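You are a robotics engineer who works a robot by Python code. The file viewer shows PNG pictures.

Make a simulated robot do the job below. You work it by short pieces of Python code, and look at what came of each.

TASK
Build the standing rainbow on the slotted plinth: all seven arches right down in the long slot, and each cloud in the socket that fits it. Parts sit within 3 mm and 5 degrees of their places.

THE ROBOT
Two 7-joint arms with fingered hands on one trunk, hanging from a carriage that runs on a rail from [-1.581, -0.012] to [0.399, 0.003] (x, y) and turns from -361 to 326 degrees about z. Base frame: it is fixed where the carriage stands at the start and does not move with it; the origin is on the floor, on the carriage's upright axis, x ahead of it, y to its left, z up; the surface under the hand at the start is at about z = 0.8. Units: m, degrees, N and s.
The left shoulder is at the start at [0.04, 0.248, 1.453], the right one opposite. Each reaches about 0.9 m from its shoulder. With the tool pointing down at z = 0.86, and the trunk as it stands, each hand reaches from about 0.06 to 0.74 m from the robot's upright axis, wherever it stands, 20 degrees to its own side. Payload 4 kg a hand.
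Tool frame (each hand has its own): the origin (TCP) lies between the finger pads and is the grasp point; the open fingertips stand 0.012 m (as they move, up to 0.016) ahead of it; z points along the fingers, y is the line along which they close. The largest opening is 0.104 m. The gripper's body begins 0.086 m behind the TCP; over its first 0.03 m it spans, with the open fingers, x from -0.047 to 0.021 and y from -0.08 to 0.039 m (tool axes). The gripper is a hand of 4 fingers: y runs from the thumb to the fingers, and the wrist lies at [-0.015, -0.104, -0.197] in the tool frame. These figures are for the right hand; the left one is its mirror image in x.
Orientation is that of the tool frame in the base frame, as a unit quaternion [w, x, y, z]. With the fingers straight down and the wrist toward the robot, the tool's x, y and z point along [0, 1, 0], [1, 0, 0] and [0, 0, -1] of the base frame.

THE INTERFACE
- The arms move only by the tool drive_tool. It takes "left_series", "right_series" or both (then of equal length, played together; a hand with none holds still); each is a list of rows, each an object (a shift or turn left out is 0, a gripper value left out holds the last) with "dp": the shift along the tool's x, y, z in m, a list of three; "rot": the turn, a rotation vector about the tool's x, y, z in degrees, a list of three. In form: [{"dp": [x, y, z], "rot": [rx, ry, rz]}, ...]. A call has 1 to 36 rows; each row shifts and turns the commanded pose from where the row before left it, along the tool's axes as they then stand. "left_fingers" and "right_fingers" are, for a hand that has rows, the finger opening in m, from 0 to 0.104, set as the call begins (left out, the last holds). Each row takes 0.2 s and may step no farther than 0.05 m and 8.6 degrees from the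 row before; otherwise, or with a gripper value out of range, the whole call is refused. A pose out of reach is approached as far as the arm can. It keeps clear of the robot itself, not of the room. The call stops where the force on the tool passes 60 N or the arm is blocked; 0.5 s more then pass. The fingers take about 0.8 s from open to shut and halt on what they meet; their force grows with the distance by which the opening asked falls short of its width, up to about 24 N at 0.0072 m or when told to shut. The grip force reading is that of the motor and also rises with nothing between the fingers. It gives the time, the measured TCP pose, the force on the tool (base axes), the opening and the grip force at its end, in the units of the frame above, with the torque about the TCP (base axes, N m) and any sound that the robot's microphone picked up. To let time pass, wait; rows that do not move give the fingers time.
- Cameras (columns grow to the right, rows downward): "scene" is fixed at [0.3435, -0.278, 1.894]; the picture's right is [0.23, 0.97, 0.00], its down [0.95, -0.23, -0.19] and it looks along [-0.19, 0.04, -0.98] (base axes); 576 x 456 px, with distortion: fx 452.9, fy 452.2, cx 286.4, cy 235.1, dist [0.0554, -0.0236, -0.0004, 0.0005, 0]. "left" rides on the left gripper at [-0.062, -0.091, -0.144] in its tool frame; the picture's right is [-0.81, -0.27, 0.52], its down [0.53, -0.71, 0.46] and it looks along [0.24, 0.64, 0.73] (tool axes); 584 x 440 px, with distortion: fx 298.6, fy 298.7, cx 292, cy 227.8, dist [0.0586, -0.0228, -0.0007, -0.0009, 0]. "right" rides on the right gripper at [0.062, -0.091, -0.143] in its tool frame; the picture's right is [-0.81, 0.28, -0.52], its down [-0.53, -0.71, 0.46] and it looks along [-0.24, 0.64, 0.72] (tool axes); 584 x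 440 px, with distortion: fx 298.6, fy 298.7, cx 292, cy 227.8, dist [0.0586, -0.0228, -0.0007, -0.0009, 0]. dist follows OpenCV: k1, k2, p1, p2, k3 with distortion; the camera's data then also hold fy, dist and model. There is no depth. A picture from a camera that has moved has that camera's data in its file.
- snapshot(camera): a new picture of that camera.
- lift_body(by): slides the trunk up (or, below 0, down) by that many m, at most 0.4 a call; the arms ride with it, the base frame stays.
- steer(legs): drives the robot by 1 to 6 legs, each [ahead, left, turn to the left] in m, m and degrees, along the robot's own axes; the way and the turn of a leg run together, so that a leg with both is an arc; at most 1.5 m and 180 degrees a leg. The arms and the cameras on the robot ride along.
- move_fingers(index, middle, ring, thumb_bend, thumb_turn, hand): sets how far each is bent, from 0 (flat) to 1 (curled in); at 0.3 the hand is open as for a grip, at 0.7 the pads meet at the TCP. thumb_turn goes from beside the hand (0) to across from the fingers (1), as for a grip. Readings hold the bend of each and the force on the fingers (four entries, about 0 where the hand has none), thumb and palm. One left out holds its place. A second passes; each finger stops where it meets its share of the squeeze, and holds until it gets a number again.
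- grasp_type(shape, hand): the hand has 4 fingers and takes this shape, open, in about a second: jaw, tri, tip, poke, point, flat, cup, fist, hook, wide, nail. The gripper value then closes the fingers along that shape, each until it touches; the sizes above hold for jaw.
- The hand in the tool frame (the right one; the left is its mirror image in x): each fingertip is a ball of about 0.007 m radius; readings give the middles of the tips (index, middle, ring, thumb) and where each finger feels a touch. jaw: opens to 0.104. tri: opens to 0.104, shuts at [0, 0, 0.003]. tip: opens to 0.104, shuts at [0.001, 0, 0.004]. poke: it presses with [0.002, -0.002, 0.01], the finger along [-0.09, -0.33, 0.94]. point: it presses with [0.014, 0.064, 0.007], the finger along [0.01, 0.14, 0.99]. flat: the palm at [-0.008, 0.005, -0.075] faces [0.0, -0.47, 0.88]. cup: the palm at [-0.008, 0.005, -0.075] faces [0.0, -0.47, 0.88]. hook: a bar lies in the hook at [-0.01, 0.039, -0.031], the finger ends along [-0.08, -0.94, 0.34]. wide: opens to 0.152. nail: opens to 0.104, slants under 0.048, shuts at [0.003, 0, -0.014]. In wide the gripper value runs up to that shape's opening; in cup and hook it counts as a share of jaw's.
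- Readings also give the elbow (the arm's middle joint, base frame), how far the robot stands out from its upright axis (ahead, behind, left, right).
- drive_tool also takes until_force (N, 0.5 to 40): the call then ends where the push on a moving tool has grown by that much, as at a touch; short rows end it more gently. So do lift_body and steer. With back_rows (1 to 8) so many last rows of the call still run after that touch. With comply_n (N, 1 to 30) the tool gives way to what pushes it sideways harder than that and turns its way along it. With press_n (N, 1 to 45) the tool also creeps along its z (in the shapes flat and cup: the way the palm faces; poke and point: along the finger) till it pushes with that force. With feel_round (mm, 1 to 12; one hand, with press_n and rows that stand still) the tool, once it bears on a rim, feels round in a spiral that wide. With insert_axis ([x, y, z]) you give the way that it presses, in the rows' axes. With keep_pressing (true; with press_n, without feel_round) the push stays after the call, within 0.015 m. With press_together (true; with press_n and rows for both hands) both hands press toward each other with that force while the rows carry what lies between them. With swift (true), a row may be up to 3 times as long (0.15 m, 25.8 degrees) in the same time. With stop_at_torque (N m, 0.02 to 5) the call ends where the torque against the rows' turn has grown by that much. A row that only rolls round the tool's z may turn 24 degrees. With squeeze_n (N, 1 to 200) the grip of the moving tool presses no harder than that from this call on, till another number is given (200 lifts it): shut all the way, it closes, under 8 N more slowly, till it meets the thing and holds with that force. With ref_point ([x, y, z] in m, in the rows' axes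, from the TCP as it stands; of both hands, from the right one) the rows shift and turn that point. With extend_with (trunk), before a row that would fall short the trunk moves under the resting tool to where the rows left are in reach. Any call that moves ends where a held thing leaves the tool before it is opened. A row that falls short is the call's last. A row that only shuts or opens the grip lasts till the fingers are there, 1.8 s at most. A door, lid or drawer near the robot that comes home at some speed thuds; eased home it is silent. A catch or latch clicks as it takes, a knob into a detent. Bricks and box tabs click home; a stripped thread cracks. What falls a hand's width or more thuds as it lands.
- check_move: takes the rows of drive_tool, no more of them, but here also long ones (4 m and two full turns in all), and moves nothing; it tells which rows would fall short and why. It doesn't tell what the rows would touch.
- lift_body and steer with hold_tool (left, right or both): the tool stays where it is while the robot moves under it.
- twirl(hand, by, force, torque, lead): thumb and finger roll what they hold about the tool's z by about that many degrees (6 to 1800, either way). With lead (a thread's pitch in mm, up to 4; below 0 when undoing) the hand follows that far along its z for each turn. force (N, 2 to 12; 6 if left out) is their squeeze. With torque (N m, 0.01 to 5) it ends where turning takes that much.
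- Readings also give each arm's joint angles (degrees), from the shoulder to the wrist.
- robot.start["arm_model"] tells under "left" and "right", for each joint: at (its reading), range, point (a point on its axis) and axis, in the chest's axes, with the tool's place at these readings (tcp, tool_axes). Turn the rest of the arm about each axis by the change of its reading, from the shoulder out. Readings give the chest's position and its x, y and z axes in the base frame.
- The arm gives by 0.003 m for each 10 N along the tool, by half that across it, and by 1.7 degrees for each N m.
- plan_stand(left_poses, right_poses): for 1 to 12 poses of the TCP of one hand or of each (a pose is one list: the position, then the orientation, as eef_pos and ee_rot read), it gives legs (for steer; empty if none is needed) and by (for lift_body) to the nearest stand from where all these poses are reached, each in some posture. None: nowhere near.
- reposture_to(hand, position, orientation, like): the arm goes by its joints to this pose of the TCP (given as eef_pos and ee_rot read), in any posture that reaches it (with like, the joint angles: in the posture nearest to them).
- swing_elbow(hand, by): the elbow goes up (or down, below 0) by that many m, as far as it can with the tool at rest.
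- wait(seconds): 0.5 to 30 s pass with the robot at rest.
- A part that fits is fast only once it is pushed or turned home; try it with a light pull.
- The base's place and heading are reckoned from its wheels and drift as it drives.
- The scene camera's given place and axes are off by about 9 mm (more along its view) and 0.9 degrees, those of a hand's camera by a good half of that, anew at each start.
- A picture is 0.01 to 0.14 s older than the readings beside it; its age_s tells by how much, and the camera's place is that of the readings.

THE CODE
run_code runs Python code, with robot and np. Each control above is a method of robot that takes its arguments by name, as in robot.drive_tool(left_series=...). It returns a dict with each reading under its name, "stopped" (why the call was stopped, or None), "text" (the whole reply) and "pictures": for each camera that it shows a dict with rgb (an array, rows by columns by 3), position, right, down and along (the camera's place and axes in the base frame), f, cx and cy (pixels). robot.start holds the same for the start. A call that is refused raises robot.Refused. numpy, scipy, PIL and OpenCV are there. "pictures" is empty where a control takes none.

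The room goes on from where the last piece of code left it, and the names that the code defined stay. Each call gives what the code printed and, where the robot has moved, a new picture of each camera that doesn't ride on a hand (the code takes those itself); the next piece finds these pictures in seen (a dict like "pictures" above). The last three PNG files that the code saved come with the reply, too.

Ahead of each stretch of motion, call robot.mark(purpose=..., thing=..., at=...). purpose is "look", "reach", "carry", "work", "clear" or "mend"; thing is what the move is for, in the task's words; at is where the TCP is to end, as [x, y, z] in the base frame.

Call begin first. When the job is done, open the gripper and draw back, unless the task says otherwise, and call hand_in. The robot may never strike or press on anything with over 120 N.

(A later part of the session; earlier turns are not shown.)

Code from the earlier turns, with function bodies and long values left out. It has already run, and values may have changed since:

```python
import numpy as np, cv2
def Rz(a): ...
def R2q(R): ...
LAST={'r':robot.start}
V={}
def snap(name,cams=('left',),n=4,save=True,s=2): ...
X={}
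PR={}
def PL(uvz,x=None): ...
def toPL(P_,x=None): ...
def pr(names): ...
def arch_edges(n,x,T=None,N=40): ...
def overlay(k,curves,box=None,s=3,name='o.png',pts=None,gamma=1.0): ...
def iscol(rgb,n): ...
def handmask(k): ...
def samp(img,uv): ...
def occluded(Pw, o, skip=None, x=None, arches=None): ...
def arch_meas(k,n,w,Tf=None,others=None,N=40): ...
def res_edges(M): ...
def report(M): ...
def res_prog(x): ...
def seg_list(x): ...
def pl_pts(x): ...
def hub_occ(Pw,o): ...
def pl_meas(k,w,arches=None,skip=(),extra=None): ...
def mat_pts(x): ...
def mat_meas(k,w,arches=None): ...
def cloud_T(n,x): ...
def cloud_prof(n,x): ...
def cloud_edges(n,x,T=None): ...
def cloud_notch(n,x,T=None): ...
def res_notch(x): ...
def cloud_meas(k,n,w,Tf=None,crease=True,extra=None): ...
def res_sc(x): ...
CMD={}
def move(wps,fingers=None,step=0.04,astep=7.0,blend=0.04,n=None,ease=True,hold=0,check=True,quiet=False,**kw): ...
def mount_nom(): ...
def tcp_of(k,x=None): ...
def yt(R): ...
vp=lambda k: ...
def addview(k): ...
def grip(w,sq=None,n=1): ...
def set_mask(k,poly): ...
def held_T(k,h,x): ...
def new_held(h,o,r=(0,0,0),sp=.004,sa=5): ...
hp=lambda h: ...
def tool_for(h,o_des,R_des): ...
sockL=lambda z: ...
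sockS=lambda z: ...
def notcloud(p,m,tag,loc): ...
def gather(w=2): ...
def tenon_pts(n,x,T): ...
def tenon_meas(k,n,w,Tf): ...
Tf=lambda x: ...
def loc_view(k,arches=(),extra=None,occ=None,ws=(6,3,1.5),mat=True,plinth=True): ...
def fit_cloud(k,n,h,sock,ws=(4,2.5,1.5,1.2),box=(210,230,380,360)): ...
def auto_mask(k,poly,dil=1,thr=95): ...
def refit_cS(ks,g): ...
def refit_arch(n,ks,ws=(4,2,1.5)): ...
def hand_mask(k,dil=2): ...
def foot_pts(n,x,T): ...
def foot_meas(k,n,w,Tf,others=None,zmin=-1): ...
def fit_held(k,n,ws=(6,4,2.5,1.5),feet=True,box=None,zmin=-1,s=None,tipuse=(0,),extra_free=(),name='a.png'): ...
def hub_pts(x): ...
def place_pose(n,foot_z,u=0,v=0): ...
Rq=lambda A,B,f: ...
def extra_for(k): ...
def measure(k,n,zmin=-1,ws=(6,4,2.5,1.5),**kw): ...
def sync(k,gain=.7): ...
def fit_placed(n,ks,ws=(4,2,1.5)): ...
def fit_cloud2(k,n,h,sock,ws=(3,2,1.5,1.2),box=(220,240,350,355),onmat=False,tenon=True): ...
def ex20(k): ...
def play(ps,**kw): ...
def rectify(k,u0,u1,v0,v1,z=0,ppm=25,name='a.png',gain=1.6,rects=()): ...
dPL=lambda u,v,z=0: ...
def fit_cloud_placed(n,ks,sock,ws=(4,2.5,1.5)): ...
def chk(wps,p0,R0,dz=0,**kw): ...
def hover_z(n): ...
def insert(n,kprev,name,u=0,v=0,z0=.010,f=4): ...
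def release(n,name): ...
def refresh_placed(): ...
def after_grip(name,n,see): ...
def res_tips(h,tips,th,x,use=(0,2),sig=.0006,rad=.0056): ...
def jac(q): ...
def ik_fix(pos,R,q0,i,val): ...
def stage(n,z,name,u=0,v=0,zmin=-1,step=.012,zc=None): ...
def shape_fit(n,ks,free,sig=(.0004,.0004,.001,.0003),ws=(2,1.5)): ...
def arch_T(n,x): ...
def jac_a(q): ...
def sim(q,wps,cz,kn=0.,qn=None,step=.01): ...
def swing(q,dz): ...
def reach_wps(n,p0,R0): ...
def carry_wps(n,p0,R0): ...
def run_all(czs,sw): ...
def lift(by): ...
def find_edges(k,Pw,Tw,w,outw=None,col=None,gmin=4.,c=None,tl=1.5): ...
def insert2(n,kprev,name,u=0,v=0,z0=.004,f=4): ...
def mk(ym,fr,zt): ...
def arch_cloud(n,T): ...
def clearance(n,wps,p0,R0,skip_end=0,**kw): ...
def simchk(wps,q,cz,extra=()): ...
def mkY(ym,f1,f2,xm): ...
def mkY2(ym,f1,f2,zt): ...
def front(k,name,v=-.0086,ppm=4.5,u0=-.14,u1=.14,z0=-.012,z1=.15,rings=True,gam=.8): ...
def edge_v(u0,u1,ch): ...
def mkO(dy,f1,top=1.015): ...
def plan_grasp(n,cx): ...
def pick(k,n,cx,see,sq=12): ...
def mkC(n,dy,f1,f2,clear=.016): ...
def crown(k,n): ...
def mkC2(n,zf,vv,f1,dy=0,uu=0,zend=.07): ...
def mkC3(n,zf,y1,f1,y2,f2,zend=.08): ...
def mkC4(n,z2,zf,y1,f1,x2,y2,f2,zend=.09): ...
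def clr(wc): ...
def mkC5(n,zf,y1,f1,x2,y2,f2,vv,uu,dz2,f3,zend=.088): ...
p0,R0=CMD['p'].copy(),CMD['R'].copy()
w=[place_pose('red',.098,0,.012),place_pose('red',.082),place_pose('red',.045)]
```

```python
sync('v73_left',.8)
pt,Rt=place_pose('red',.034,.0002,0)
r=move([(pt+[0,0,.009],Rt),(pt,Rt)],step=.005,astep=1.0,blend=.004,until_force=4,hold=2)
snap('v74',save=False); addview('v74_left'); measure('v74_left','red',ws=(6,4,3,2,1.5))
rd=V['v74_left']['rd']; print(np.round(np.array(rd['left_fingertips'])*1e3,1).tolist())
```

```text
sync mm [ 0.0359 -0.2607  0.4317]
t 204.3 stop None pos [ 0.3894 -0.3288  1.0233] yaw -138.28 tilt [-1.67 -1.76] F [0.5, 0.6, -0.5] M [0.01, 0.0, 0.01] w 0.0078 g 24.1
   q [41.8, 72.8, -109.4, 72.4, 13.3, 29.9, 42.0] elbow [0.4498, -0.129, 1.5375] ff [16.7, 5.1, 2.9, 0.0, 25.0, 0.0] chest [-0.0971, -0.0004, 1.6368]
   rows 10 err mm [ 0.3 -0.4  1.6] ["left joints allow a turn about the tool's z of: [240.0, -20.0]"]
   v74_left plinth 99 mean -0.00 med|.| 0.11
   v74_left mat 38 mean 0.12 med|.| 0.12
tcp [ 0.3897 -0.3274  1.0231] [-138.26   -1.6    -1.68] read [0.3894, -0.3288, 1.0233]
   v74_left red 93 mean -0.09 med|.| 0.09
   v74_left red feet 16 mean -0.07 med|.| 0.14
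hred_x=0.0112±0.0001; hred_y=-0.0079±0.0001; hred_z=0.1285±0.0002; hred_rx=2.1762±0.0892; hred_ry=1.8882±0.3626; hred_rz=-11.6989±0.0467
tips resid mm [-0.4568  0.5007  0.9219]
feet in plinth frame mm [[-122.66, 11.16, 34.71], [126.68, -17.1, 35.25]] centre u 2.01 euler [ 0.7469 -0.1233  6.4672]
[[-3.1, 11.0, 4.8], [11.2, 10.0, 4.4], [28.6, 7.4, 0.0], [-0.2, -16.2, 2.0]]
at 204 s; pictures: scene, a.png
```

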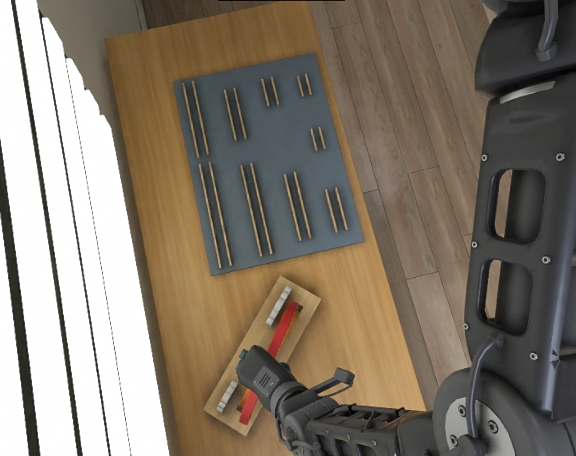

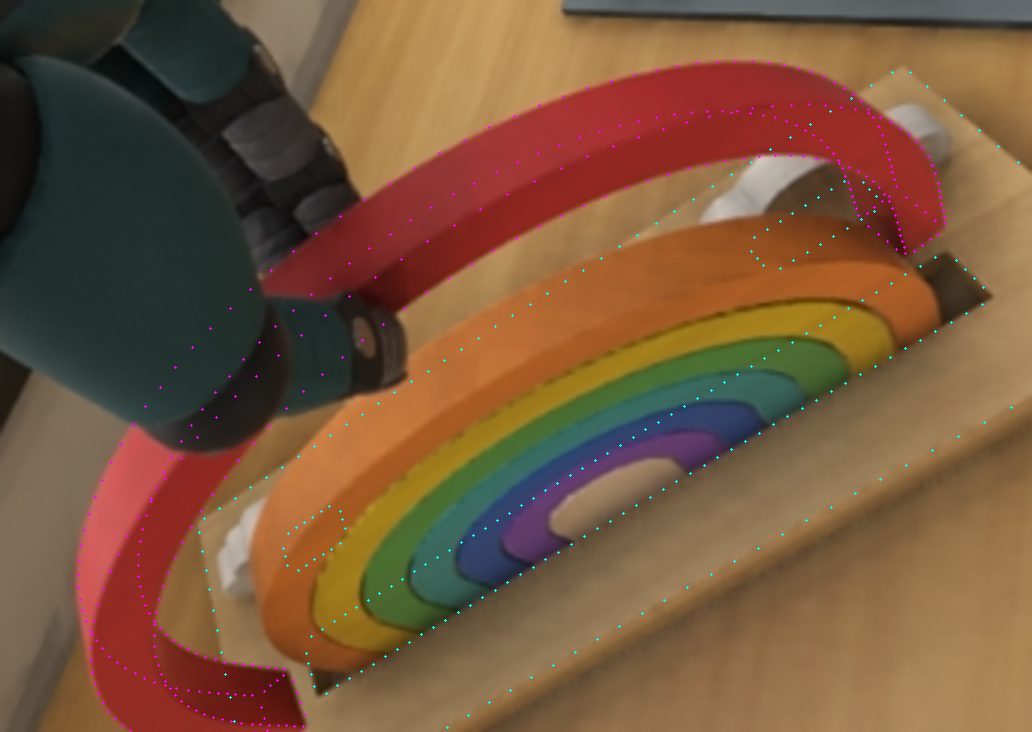

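```python
def watch(nm,dt=.5):
    r=robot.wait(seconds=dt); LAST['r']=r
    snap(nm,save=False); addview(nm+'_left')
    import io,contextlib
    with contextlib.redirect_stdout(io.StringIO()) as f: measure(nm+'_left','red',ws=(10,6,4,3,2,1.5))
    L=f.getvalue().split('\n'); print('t',r['time_s'],[l for l in L if l.startswith('feet') or ' red ' in l],'rz %.2f ry %.2f rx %.2f x %.1f y %.1f'%(X['hred_rz'],X['hred_ry'],X['hred_rx'],X['hred_x']*1e3,X['hred_y']*1e3))
    print('    ',np.round(np.array(r['left_fingertips'])*1e3,1).tolist(),r['left_finger forces'],r['left_gripper_width'],r['left_moment'])
for nm in ('v75','v76','v77'): watch(nm)
```

```text
t 204.8 ['   v75_left red 99 mean -0.08 med|.| 0.11', '   v75_left red feet 27 mean -0.05 med|.| 0.08', 'feet in plinth frame mm [[-127.56, -4.36, 37.46], [123.24, 2.23, 32.72]] centre u -2.16 euler [-0.2521  1.083  -1.5062]'] rz -3.72 ry 0.63 rx 1.25 x 7.6 y -6.0
     [[-9.9, 10.3, 4.0], [10.4, 9.8, 3.0], [28.0, 8.6, 0.3], [0.1, -16.9, 3.3]] [15.1, 5.5, 5.0, 0.1, 26.3, 0.0] 0.0076 [-0.02, -0.05, 0.0]
t 205.3 ['   v76_left red 100 mean -0.02 med|.| 0.12', '   v76_left red feet 28 mean 0.00 med|.| 0.09', 'feet in plinth frame mm [[-122.98, 0.15, 34.84], [127.88, -5.73, 35.57]] centre u 2.45 euler [ 0.4864 -0.1681  1.3429]'] rz -6.57 ry 1.92 rx 1.98 x 11.6 y -7.6
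     [[-4.1, 11.0, 5.1], [10.4, 9.8, 3.0], [28.0, 7.6, 0.7], [1.8, -16.6, 3.3]] [14.3, 5.3, 2.7, 0.0, 22.3, 0.0] 0.0081 [0.03, 0.04, -0.02]
t 205.9 ['   v77_left red 103 mean -0.05 med|.| 0.14', '   v77_left red feet 23 mean -0.02 med|.| 0.07', 'feet in plinth frame mm [[-125.83, -3.79, 37.29], [125.05, -0.58, 33.08]] centre u -0.39 euler [ 0.2462  0.962  -0.7329]'] rz -4.52 ry 0.77 rx 1.74 x 9.2 y -7.1
     [[-8.2, 9.7, 5.0], [10.4, 9.8, 3.0], [28.0, 7.6, 0.7], [1.8, -16.6, 3.3]] [15.6, 5.4, 4.1, 0.0, 25.7, 0.0] 0.0078 [-0.03, -0.01, -0.01]
at 206 s; pictures: scene, a.png
```

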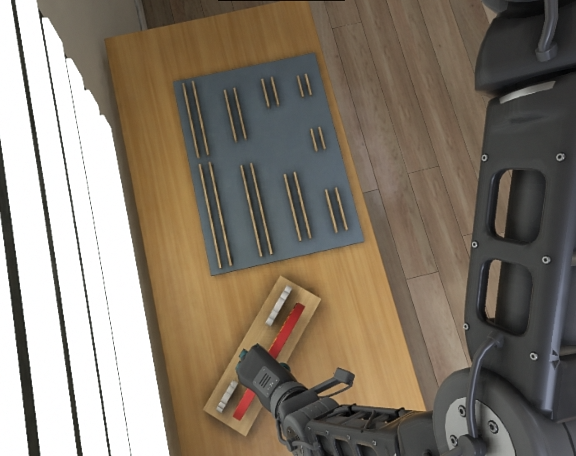

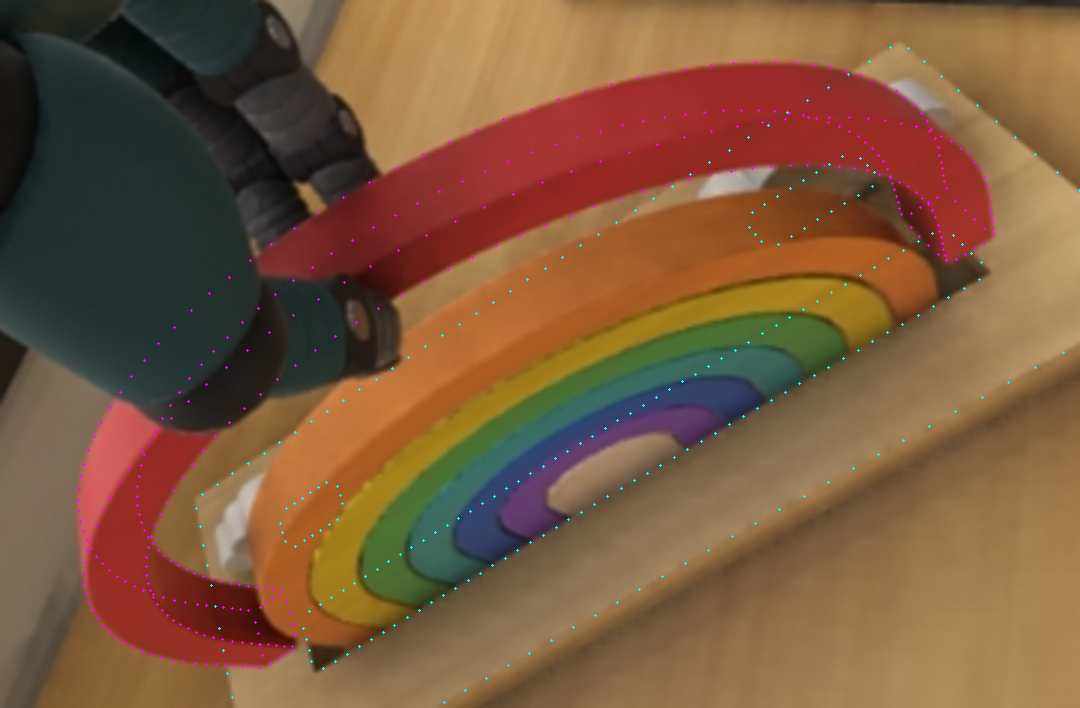

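```python
robot.mark(purpose='mend',thing='red arch',at=CMD['p'].tolist())
r=grip(0.0,11,n=3)
for nm in ('v78','v79'): watch(nm)
```

```text
t 207.0 stop None pos [ 0.3897 -0.3288  1.0234] yaw -138.29 tilt [-1.52 -1.71] F [-0.5, -0.4, -0.5] M [0.0, 0.01, 0.04] w 0.0093 g 11.6
   q [41.8, 72.8, -109.4, 72.4, 13.3, 29.8, 41.9] elbow [0.4498, -0.129, 1.5375] ff [7.3, 2.2, 1.9, 0.1, 11.3, 0.0] chest [-0.0971, -0.0004, 1.6369]
   tips [[-0.0071, 0.0108, 0.0047], [0.0104, 0.0098, 0.003], [0.0282, 0.0083, 0.0008], [0.0002, -0.0177, 0.0031]] []
t 207.5 ['   v78_left red 98 mean -0.07 med|.| 0.12', '   v78_left red feet 26 mean 0.05 med|.| 0.08', 'feet in plinth frame mm [[-127.75, -0.41, 37.55], [123.12, -0.4, 32.15]] centre u -2.32 euler [-0.4749  1.2323 -0.0006]'] rz -5.23 ry 0.51 rx 0.98 x 7.5 y -5.4
     [[-6.8, 11.9, 3.8], [10.4, 9.8, 3.0], [28.2, 8.3, 0.8], [0.2, -17.7, 3.1]] [7.1, 2.1, 1.9, 0.1, 11.2, 0.1] 0.0096 [0.02, 0.01, -0.05]
t 208.0 ['   v79_left red 96 mean -0.07 med|.| 0.11', '   v79_left red feet 25 mean 0.01 med|.| 0.06', 'feet in plinth frame mm [[-127.72, -0.42, 37.7], [123.15, -0.41, 32.03]] centre u -2.29 euler [-0.4461  1.2956 -0.0018]'] rz -5.24 ry 0.45 rx 1.01 x 7.6 y -5.4
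     [[-6.8, 11.9, 3.8], [12.9, 9.9, 3.1], [28.2, 8.3, 0.8], [0.2, -17.7, 3.1]] [7.4, 1.8, 1.9, 0.1, 11.0, 0.0] 0.0097 [-0.02, -0.01, -0.02]
at 208 s; pictures: scene, a.png
```

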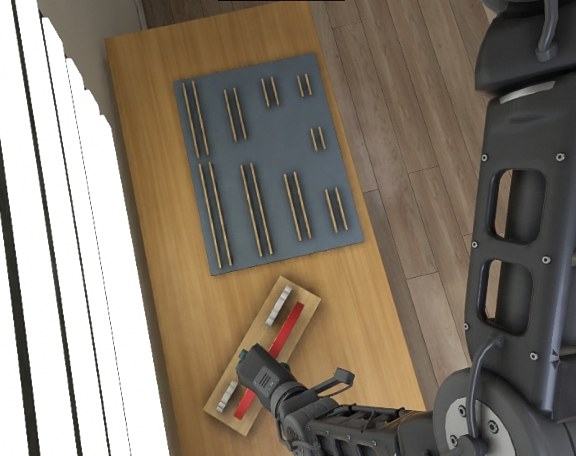

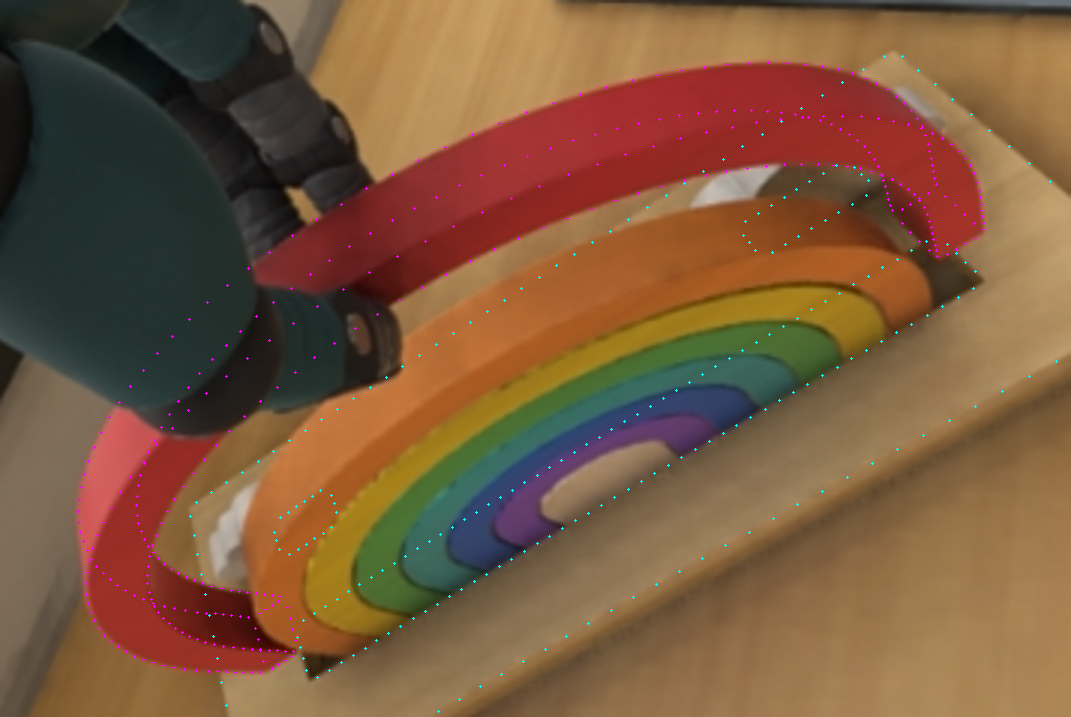

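```python
robot.mark(purpose='carry',thing='red arch',at=place_pose('red',-.012)[0].tolist())
sync('v79_left',.8)
pt,Rt=place_pose('red',.02,.0002,0)
r=move([(pt+[0,0,.012],Rt),(pt,Rt)],step=.005,astep=.7,blend=.004,until_force=4,hold=1)
snap('v80',save=False); addview('v80_left'); measure('v80_left','red',ws=(6,4,3,2,1.5))
rd=V['v80_left']['rd']; print(np.round(np.array(rd['left_fingertips'])*1e3,1).tolist())
front('v80_left','c.png')
```

```text
sync mm [0.7526 1.1349 1.101 ]
t 209.7 stop None pos [ 0.3865 -0.3282  1.0094] yaw -138.16 tilt [-0.97 -0.2 ] F [-0.2, 0.5, -0.6] M [0.07, 0.02, 0.01] w 0.0097 g 10.4
   q [39.1, 70.9, -107.5, 70.8, 15.9, 28.2, 38.5] elbow [0.4466, -0.131, 1.5311] ff [7.4, 1.8, 1.9, 0.1, 11.2, 0.1] chest [-0.0971, -0.0004, 1.6369]
   rows 8 err mm [-1.6 -0.4  1.2] ["left joints allow a turn about the tool's z of: [240.0, -20.0]"]
   v80_left plinth 97 mean 0.02 med|.| 0.10
   v80_left mat 35 mean 0.07 med|.| 0.11
tcp [ 0.3878 -0.3283  1.0085] [-138.28   -0.97   -0.16] read [0.3865, -0.3282, 1.0094]
   v80_left red 98 mean 0.01 med|.| 0.15
   v80_left red feet 19 mean -0.04 med|.| 0.07
hred_x=0.0070±0.0001; hred_y=-0.0053±0.0001; hred_z=0.1289±0.0002; hred_rx=0.9619±0.0758; hred_ry=0.1432±0.2791; hred_rz=-5.2580±0.0394
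tips resid mm [0.6119 0.5133 0.3988]
feet in plinth frame mm [[-125.14, 0.61, 20.52], [125.8, 0.44, 20.26]] centre u 0.33 euler [0.0024 0.0591 0.0404]
[[-6.8, 11.9, 3.8], [12.9, 9.9, 3.1], [28.2, 8.3, 0.8], [0.2, -17.7, 3.1]]
at 210 s; pictures: scene, a.png, c.png
```

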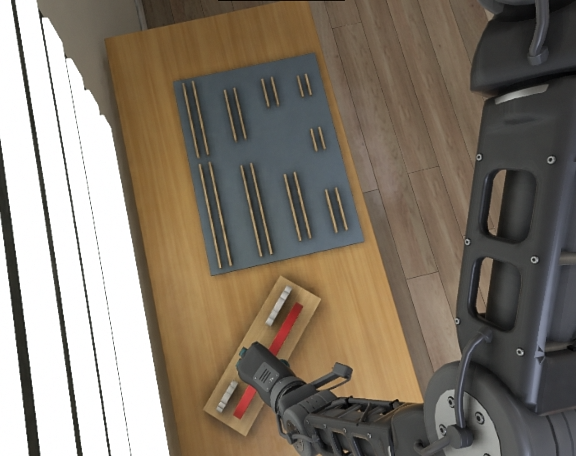

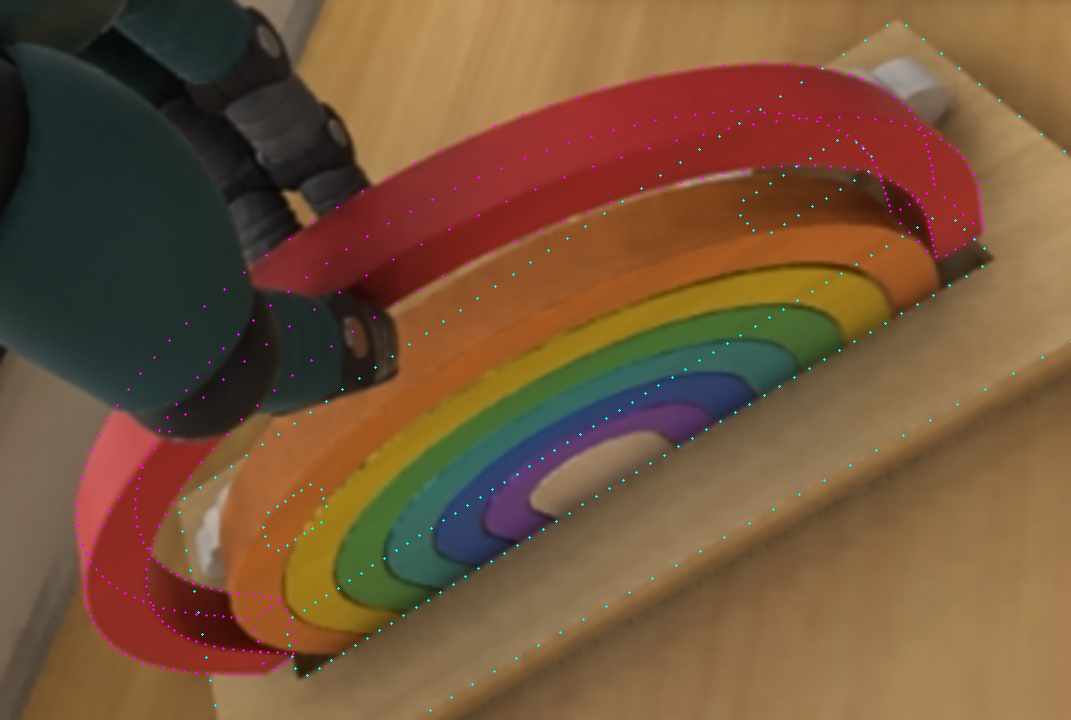

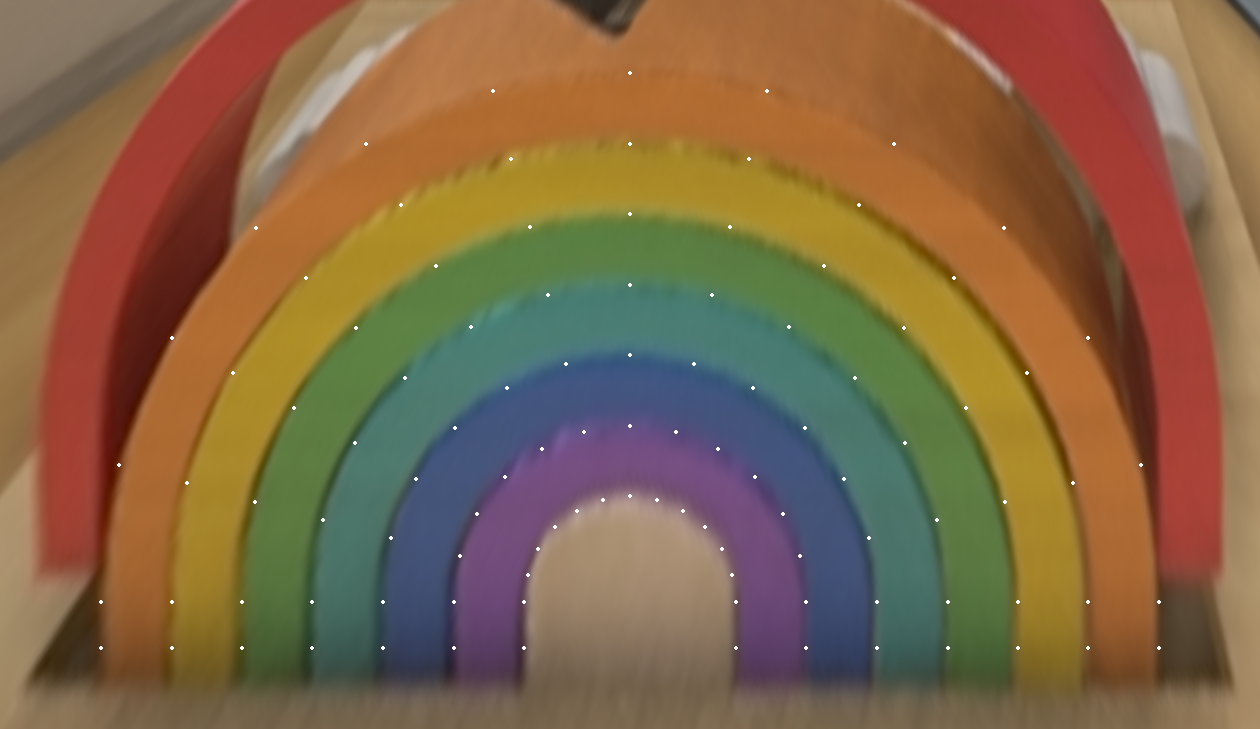

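```python
p,R=CMD['p'].copy(),CMD['R'].copy()
d=dPL(-.0002,-.0005,0)+np.array([0,0,-.017])
r=play([(p+d*f,R) for f in (.15,.4,.65,.87,1,1)],until_force=3)
snap('v81',save=False); addview('v81_left'); measure('v81_left','red',ws=(4,3,2,1.5))
```

```text
t 211.2 stop None pos [ 0.3883 -0.3296  0.9921] yaw -138.31 tilt [-1.18 -0.1 ] F [-0.3, 0.1, -1.5] M [0.02, -0.01, 0.03] w 0.0095 g 11.1
   q [36.7, 67.6, -106.4, 66.1, 17.6, 29.9, 37.1] elbow [0.4377, -0.1373, 1.5106] ff [7.4, 1.7, 2.2, 0.0, 11.3, 0.1] chest [-0.0971, -0.0004, 1.6369]
[]
   v81_left plinth 87 mean 0.02 med|.| 0.12
   v81_left mat 34 mean 0.15 med|.| 0.14
tcp [ 0.3883 -0.329   0.9913] [-138.3    -0.99   -0.14] read [0.3883, -0.3296, 0.9921]
   v81_left red 95 mean -0.07 med|.| 0.12
   v81_left red feet 18 mean -0.04 med|.| 0.19
hred_x=0.0065±0.0001; hred_y=-0.0052±0.0001; hred_z=0.1288±0.0002; hred_rx=0.8486±0.0776; hred_ry=-0.0341±0.3022; hred_rz=-5.2662±0.0413
tips resid mm [0.7824 0.6856 0.8276]
feet in plinth frame mm [[-124.9, 0.88, 3.78], [126.04, 0.79, 2.79]] centre u 0.57 euler [-0.1205  0.2247  0.0212]
at 211 s; pictures: scene, a.png
```

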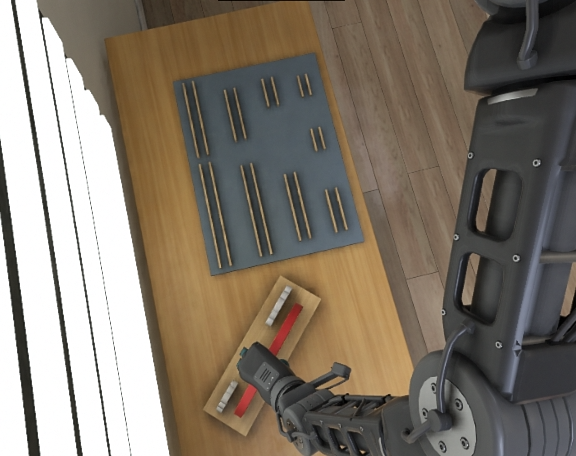

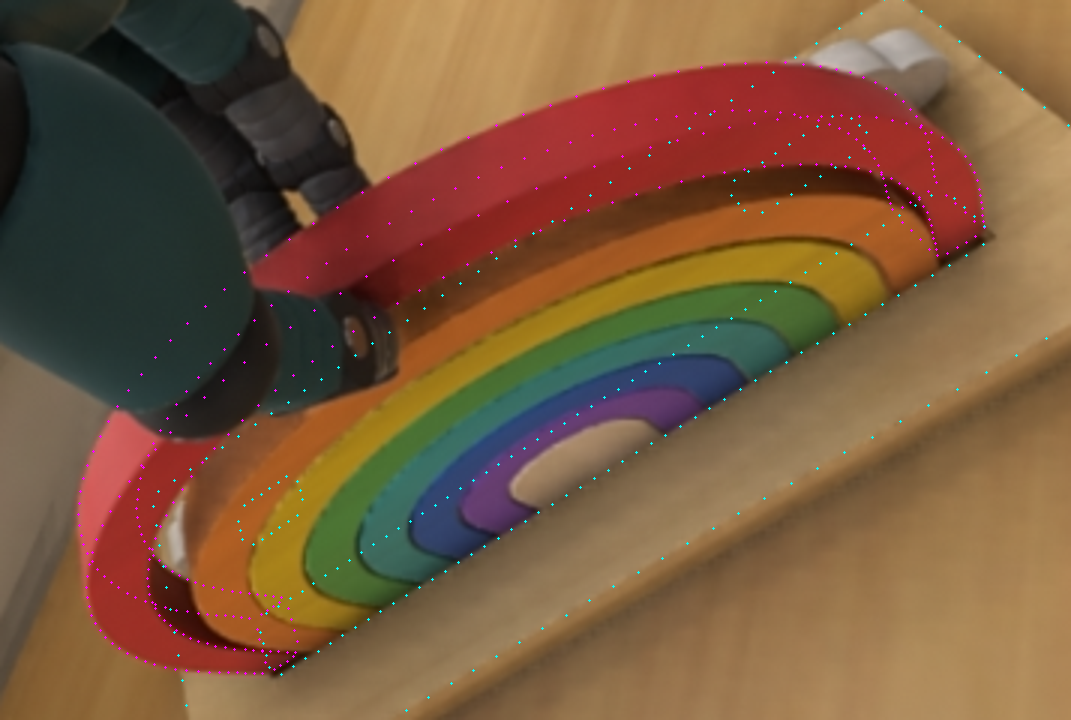

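```python
p,R=CMD['p'].copy(),CMD['R'].copy()
d=dPL(-.0005,-.001,0)
r=play([(p+d-[0,0,z],R) for z in (.0003,.001,.0025,.004,.0053)],until_force=3)
snap('v82',save=False); addview('v82_left'); measure('v82_left','red',ws=(3,2,1.5),zmin=X['pz']+.001)
print(crown('v82_left','red'))
```

```text
t 212.6 stop None pos [ 0.3882 -0.3271  0.9873] yaw -138.16 tilt [-1.02 -0.04] F [-0.1, 1.4, 0.1] M [0.0, 0.02, 0.02] w 0.0095 g 10.9
   q [35.8, 67.1, -106.0, 65.2, 18.1, 30.2, 36.5] elbow [0.4324, -0.1355, 1.507] ff [7.5, 1.6, 2.6, 0.0, 11.6, 0.0] chest [-0.0971, -0.0004, 1.6369]
[]
   v82_left plinth 82 mean 0.02 med|.| 0.10
   v82_left mat 33 mean 0.13 med|.| 0.12
tcp [ 0.389  -0.3264  0.9868] [-138.34   -0.97   -0.2 ] read [0.3882, -0.3271, 0.9873]
   v82_left red 96 mean -0.03 med|.| 0.09
   v82_left red feet 11 mean -0.06 med|.| 0.09
hred_x=0.0087±0.0001; hred_y=-0.0055±0.0001; hred_z=0.1286±0.0002; hred_rx=0.9418±0.1147; hred_ry=1.3448±0.9398; hred_rz=-5.9746±0.0513
tips resid mm [0.7069 0.6041 0.4099]
feet in plinth frame mm [[-123.48, -0.17, -3.4], [127.39, -3.26, 1.4]] centre u 1.96 euler [-0.0735 -1.0948  0.7062]
(array([ -0.9692,  -1.8785, 152.0722]), array([ 1.4285, -1.7473, 26.6957]))
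at 213 s; pictures: scene, a.png
```

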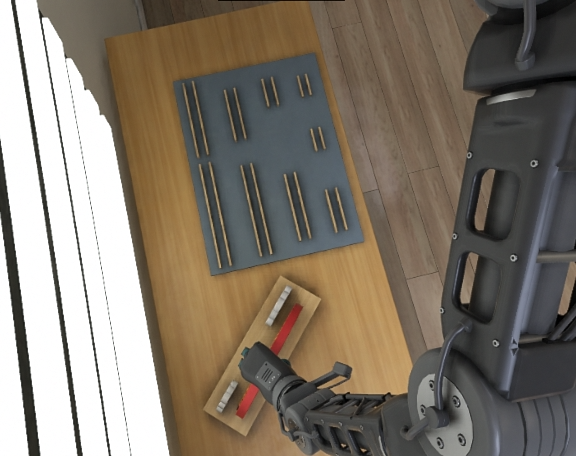

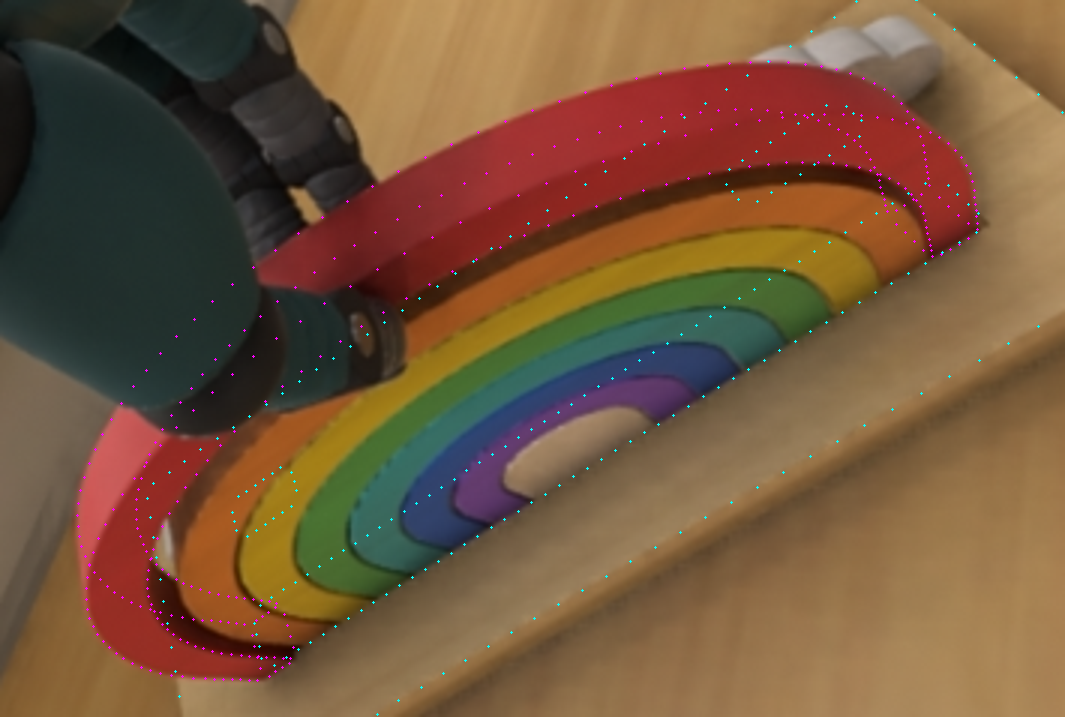

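```python
foot=PL([-.1235,0,0])[0]
p,R=CMD['p'].copy(),CMD['R'].copy()
ps=[]
for f in (.4,.8,1,1):
    Q=Rz(-.45*f); pp=foot+Q@(p-foot)+dPL(-.0004*f,.0006*f,0)+np.array([0,0,.0005*min(1,2.5*f)])
    ps.append((pp,Q@R))
print(toPL(p)*1e3,toPL(ps[-1][0])*1e3)
r=play(ps,until_force=5)
snap('v83',save=False); addview('v83_left'); measure('v83_left','red',ws=(3,2,1.5),zmin=X['pz']+.001)
print(crown('v83_left','red'))
front('v83_left','c.png')
```

```text
[ -7.6531   1.2789 154.7432] [ -8.0667   2.7887 155.2432]
t 213.7 stop None pos [ 0.3873 -0.3272  0.9856] yaw -138.77 tilt [-0.92 -0.09] F [0.0, 0.7, 0.2] M [0.03, -0.01, 0.01] w 0.0095 g 11.2
   q [36.1, 66.8, -106.2, 65.1, 17.6, 30.1, 36.7] elbow [0.4334, -0.1383, 1.5074] ff [7.7, 1.6, 2.3, 0.1, 11.6, 0.0] chest [-0.097, -0.0004, 1.6369]
[]
   v83_left plinth 87 mean 0.02 med|.| 0.11
   v83_left mat 34 mean 0.10 med|.| 0.13
tcp [ 0.387  -0.3274  0.9862] [-138.8    -0.89   -0.05] read [0.3873, -0.3272, 0.9856]
   v83_left red 99 mean -0.02 med|.| 0.08
   v83_left red feet 12 mean 0.13 med|.| 0.19
hred_x=0.0089±0.0001; hred_y=-0.0067±0.0001; hred_z=0.1287±0.0001; hred_rx=1.6657±0.1068; hred_ry=4.2183±0.5370; hred_rz=-6.3396±0.0456
tips resid mm [0.3048 0.5749 0.425 ]
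feet in plinth frame mm [[-121.75, 0.13, -10.73], [128.51, -2.57, 7.45]] centre u 3.38 euler [ 0.5524 -4.1559  0.6172]
(array([ -7.6965,   0.3759, 151.0508]), array([ 1.3774, -0.9309, 25.9868]))
at 214 s; pictures: scene, a.png, c.png
```

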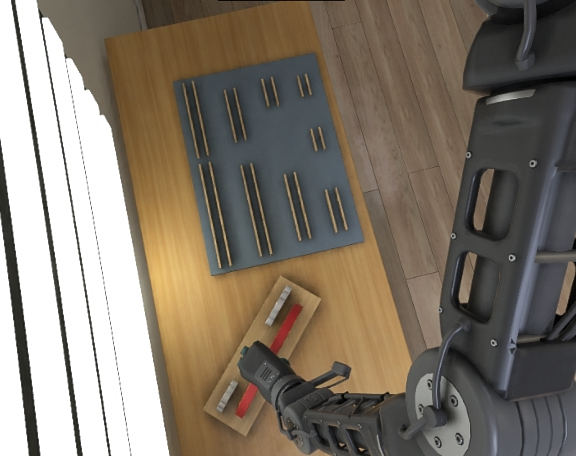

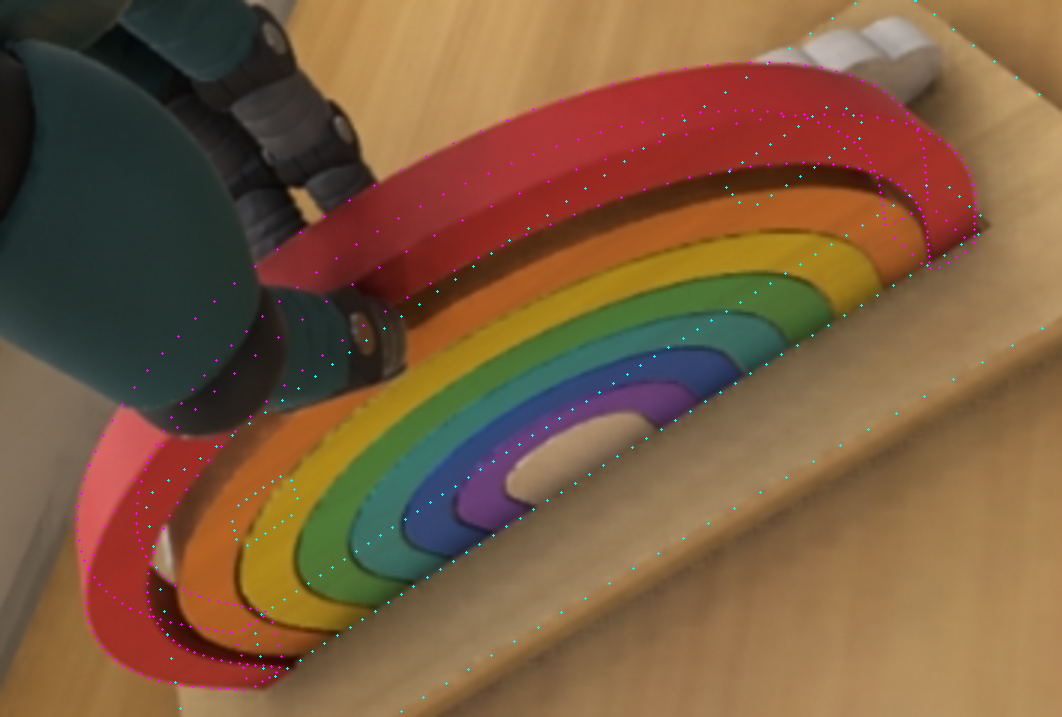

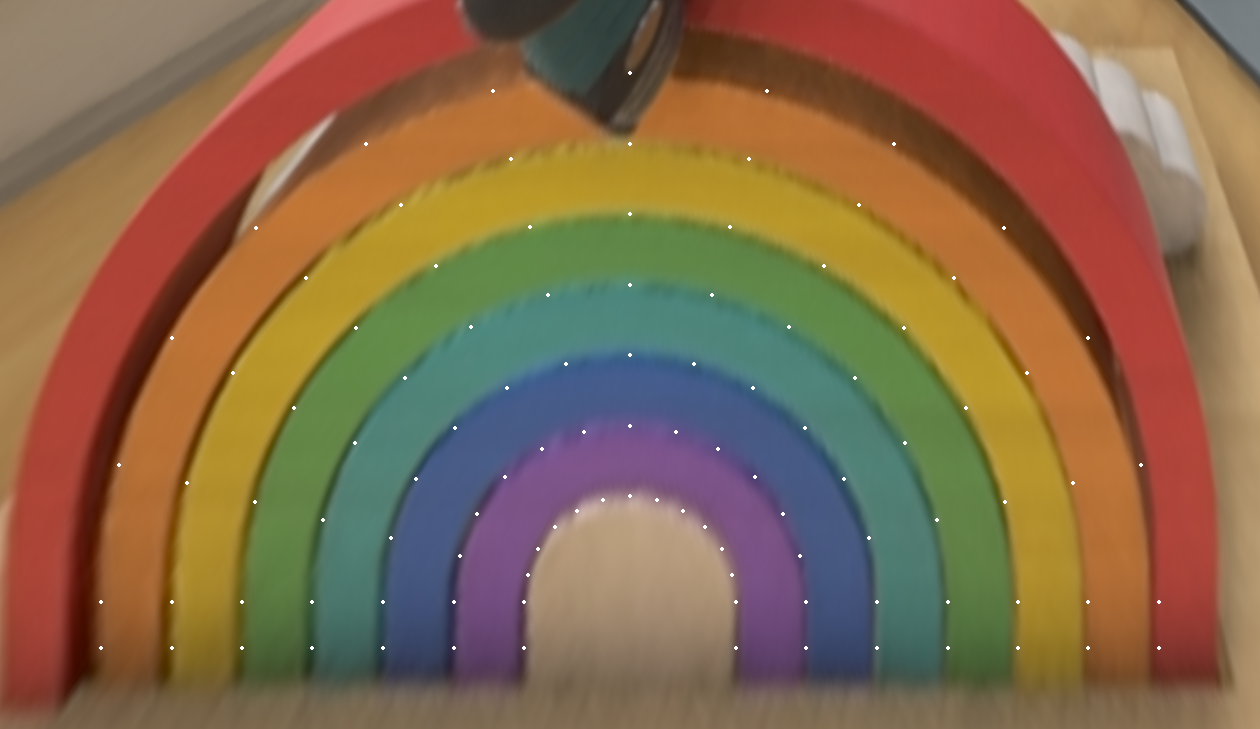

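```python
X['hred_ry']=1.3; PR['hred_ry']=(1.3,PR['hred_ry'][1]); print(PR['hred_ry'])
p,R=CMD['p'].copy(),CMD['R'].copy()
r=play([(p+[0,0,z],R) for z in (.0006,.0012,.0017,.0017)],until_force=5)
snap('v84',save=False); addview('v84_left'); measure('v84_left','red',ws=(3,2,1.5),zmin=X['pz']+.001)
print(crown('v84_left','red'),toPL(tcp_of('v84_left')[0])*1e3)
front('v84_left','c.png',u0=-.15,u1=.15,ppm=4.2)
```

```text
(1.3, 3)
t 214.9 stop None pos [ 0.3861 -0.3285  0.988 ] yaw -138.77 tilt [-1.07 -0.14] F [-0.1, 0.5, -1.0] M [-0.02, -0.02, -0.02] w 0.0095 g 10.7
   q [36.3, 67.3, -106.3, 65.8, 17.4, 29.9, 36.8] elbow [0.4321, -0.1359, 1.5081] ff [7.4, 1.6, 2.4, 0.1, 11.6, 0.0] chest [-0.097, -0.0004, 1.6369]
[]
   v84_left plinth 84 mean -0.00 med|.| 0.09
   v84_left mat 35 mean 0.11 med|.| 0.12
tcp [ 0.3867 -0.3274  0.9884] [-138.83   -0.91   -0.14] read [0.3861, -0.3285, 0.988]
   v84_left red 99 mean -0.03 med|.| 0.11
   v84_left red feet 13 mean -0.03 med|.| 0.14
hred_x=0.0085±0.0001; hred_y=-0.0063±0.0001; hred_z=0.1289±0.0002; hred_rx=1.3341±0.1061; hred_ry=0.7092±0.4706; hred_rz=-6.1099±0.0450
tips resid mm [0.2974 0.5404 0.3534]
feet in plinth frame mm [[-124.67, 0.14, -0.93], [126.25, -1.35, 1.46]] centre u 0.79 euler [ 0.4072 -0.5472  0.3404]
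(array([ -0.6664,   0.4964, 153.3523]), array([ 0.5259, -0.4019, 27.9617])) [ -8.065    3.0459 156.9173]
at 215 s; pictures: scene, a.png, c.png
```

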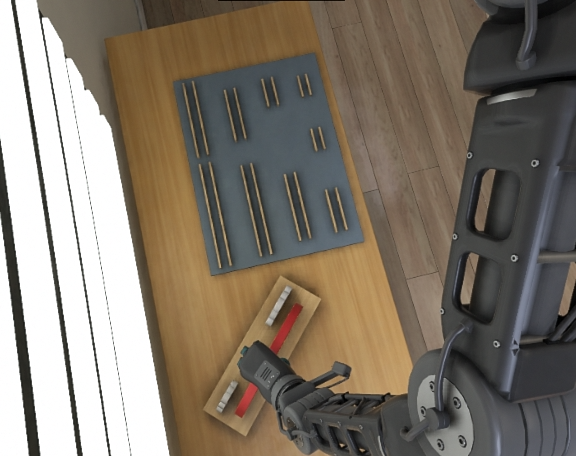

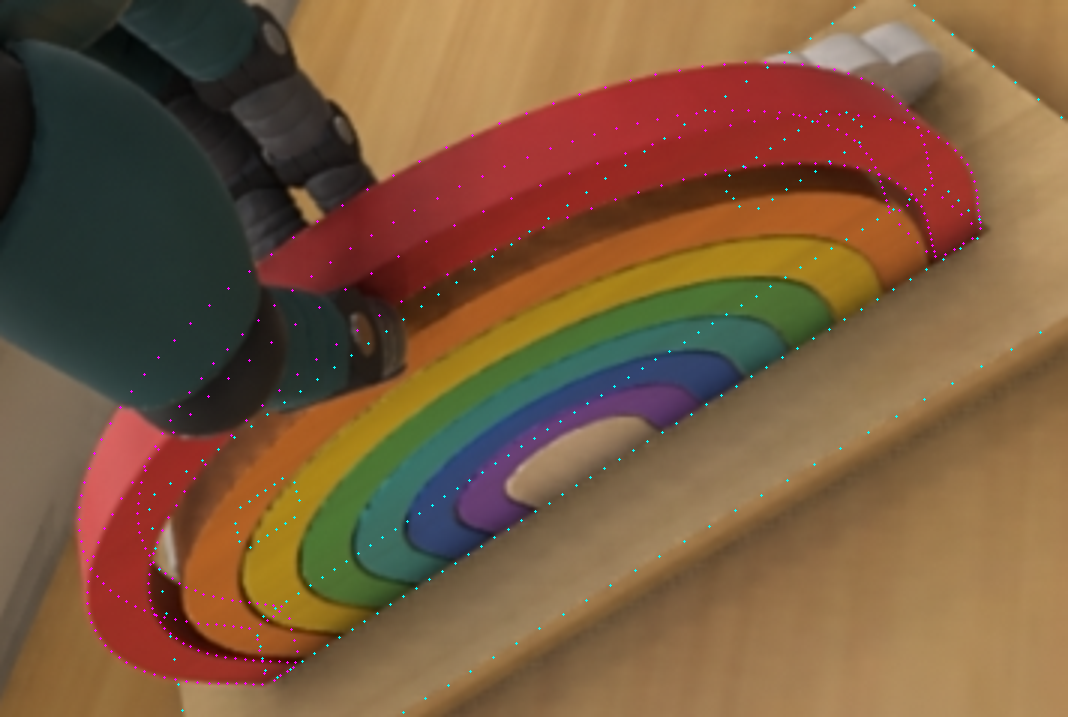

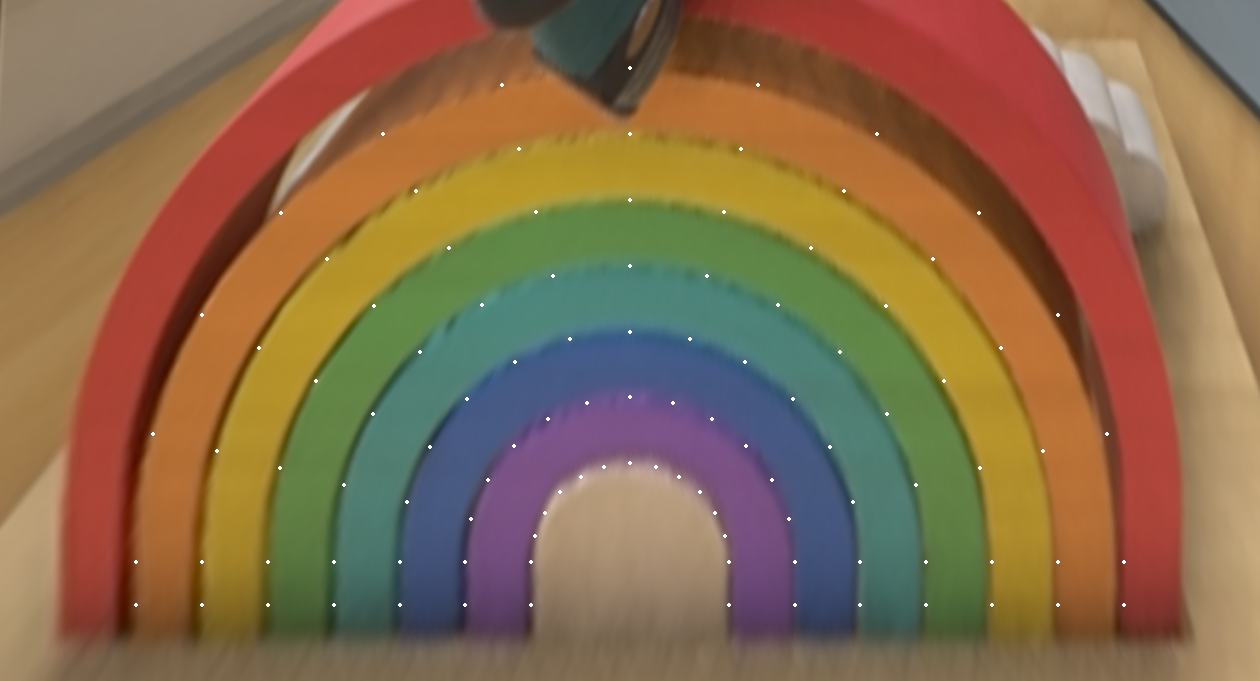

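```python
foot=PL([-.1247,0,0])[0]
p,R=CMD['p'].copy(),CMD['R'].copy()
ps=[]
for f in (.5,1,1):
    Q=Rz(-.38*f); pp=foot+Q@(p-foot)+dPL(-.0007*f,0,0)
    ps.append((pp,Q@R))
r=play(ps,until_force=5)
snap('v85',save=False); addview('v85_left'); measure('v85_left','red',ws=(3,2,1.5),zmin=X['pz']+.001)
print(crown('v85_left','red'),toPL(tcp_of('v85_left')[0])*1e3)
front('v85_left','c.png',u0=-.15,u1=.15,ppm=4.2)
```

```text
t 215.7 stop None pos [ 0.3861 -0.3285  0.9877] yaw -138.77 tilt [-0.97 -0.19] F [-1.1, 0.2, -1.1] M [-0.05, 0.02, 0.0] w 0.0094 g 10.7
   q [36.3, 67.2, -106.2, 65.7, 17.4, 30.0, 36.7] elbow [0.4321, -0.1359, 1.5081] ff [7.5, 1.5, 2.2, 0.1, 11.1, 0.0] chest [-0.0971, -0.0004, 1.6369]
[]
   v85_left plinth 84 mean -0.00 med|.| 0.11
   v85_left mat 35 mean 0.11 med|.| 0.11
tcp [ 0.3868 -0.3274  0.9884] [-138.81   -0.93   -0.12] read [0.3861, -0.3285, 0.9877]
   v85_left red 97 mean -0.04 med|.| 0.10
   v85_left red feet 11 mean -0.06 med|.| 0.06
hred_x=0.0086±0.0001; hred_y=-0.0056±0.0001; hred_z=0.1289±0.0002; hred_rx=0.9782±0.1051; hred_ry=1.3805±0.5466; hred_rz=-5.2565±0.0462
tips resid mm [0.3095 0.699  0.6437]
feet in plinth frame mm [[-124.21, -0.74, -2.44], [126.65, 1.36, 2.91]] centre u 1.22 euler [-0.0018 -1.2233 -0.4792]
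(array([ -2.0473,   0.2747, 153.2992]), array([ 0.6297,  0.301 , 27.9283])) [ -7.9734   2.9764 156.9682]
at 216 s; pictures: scene, a.png, c.png
```

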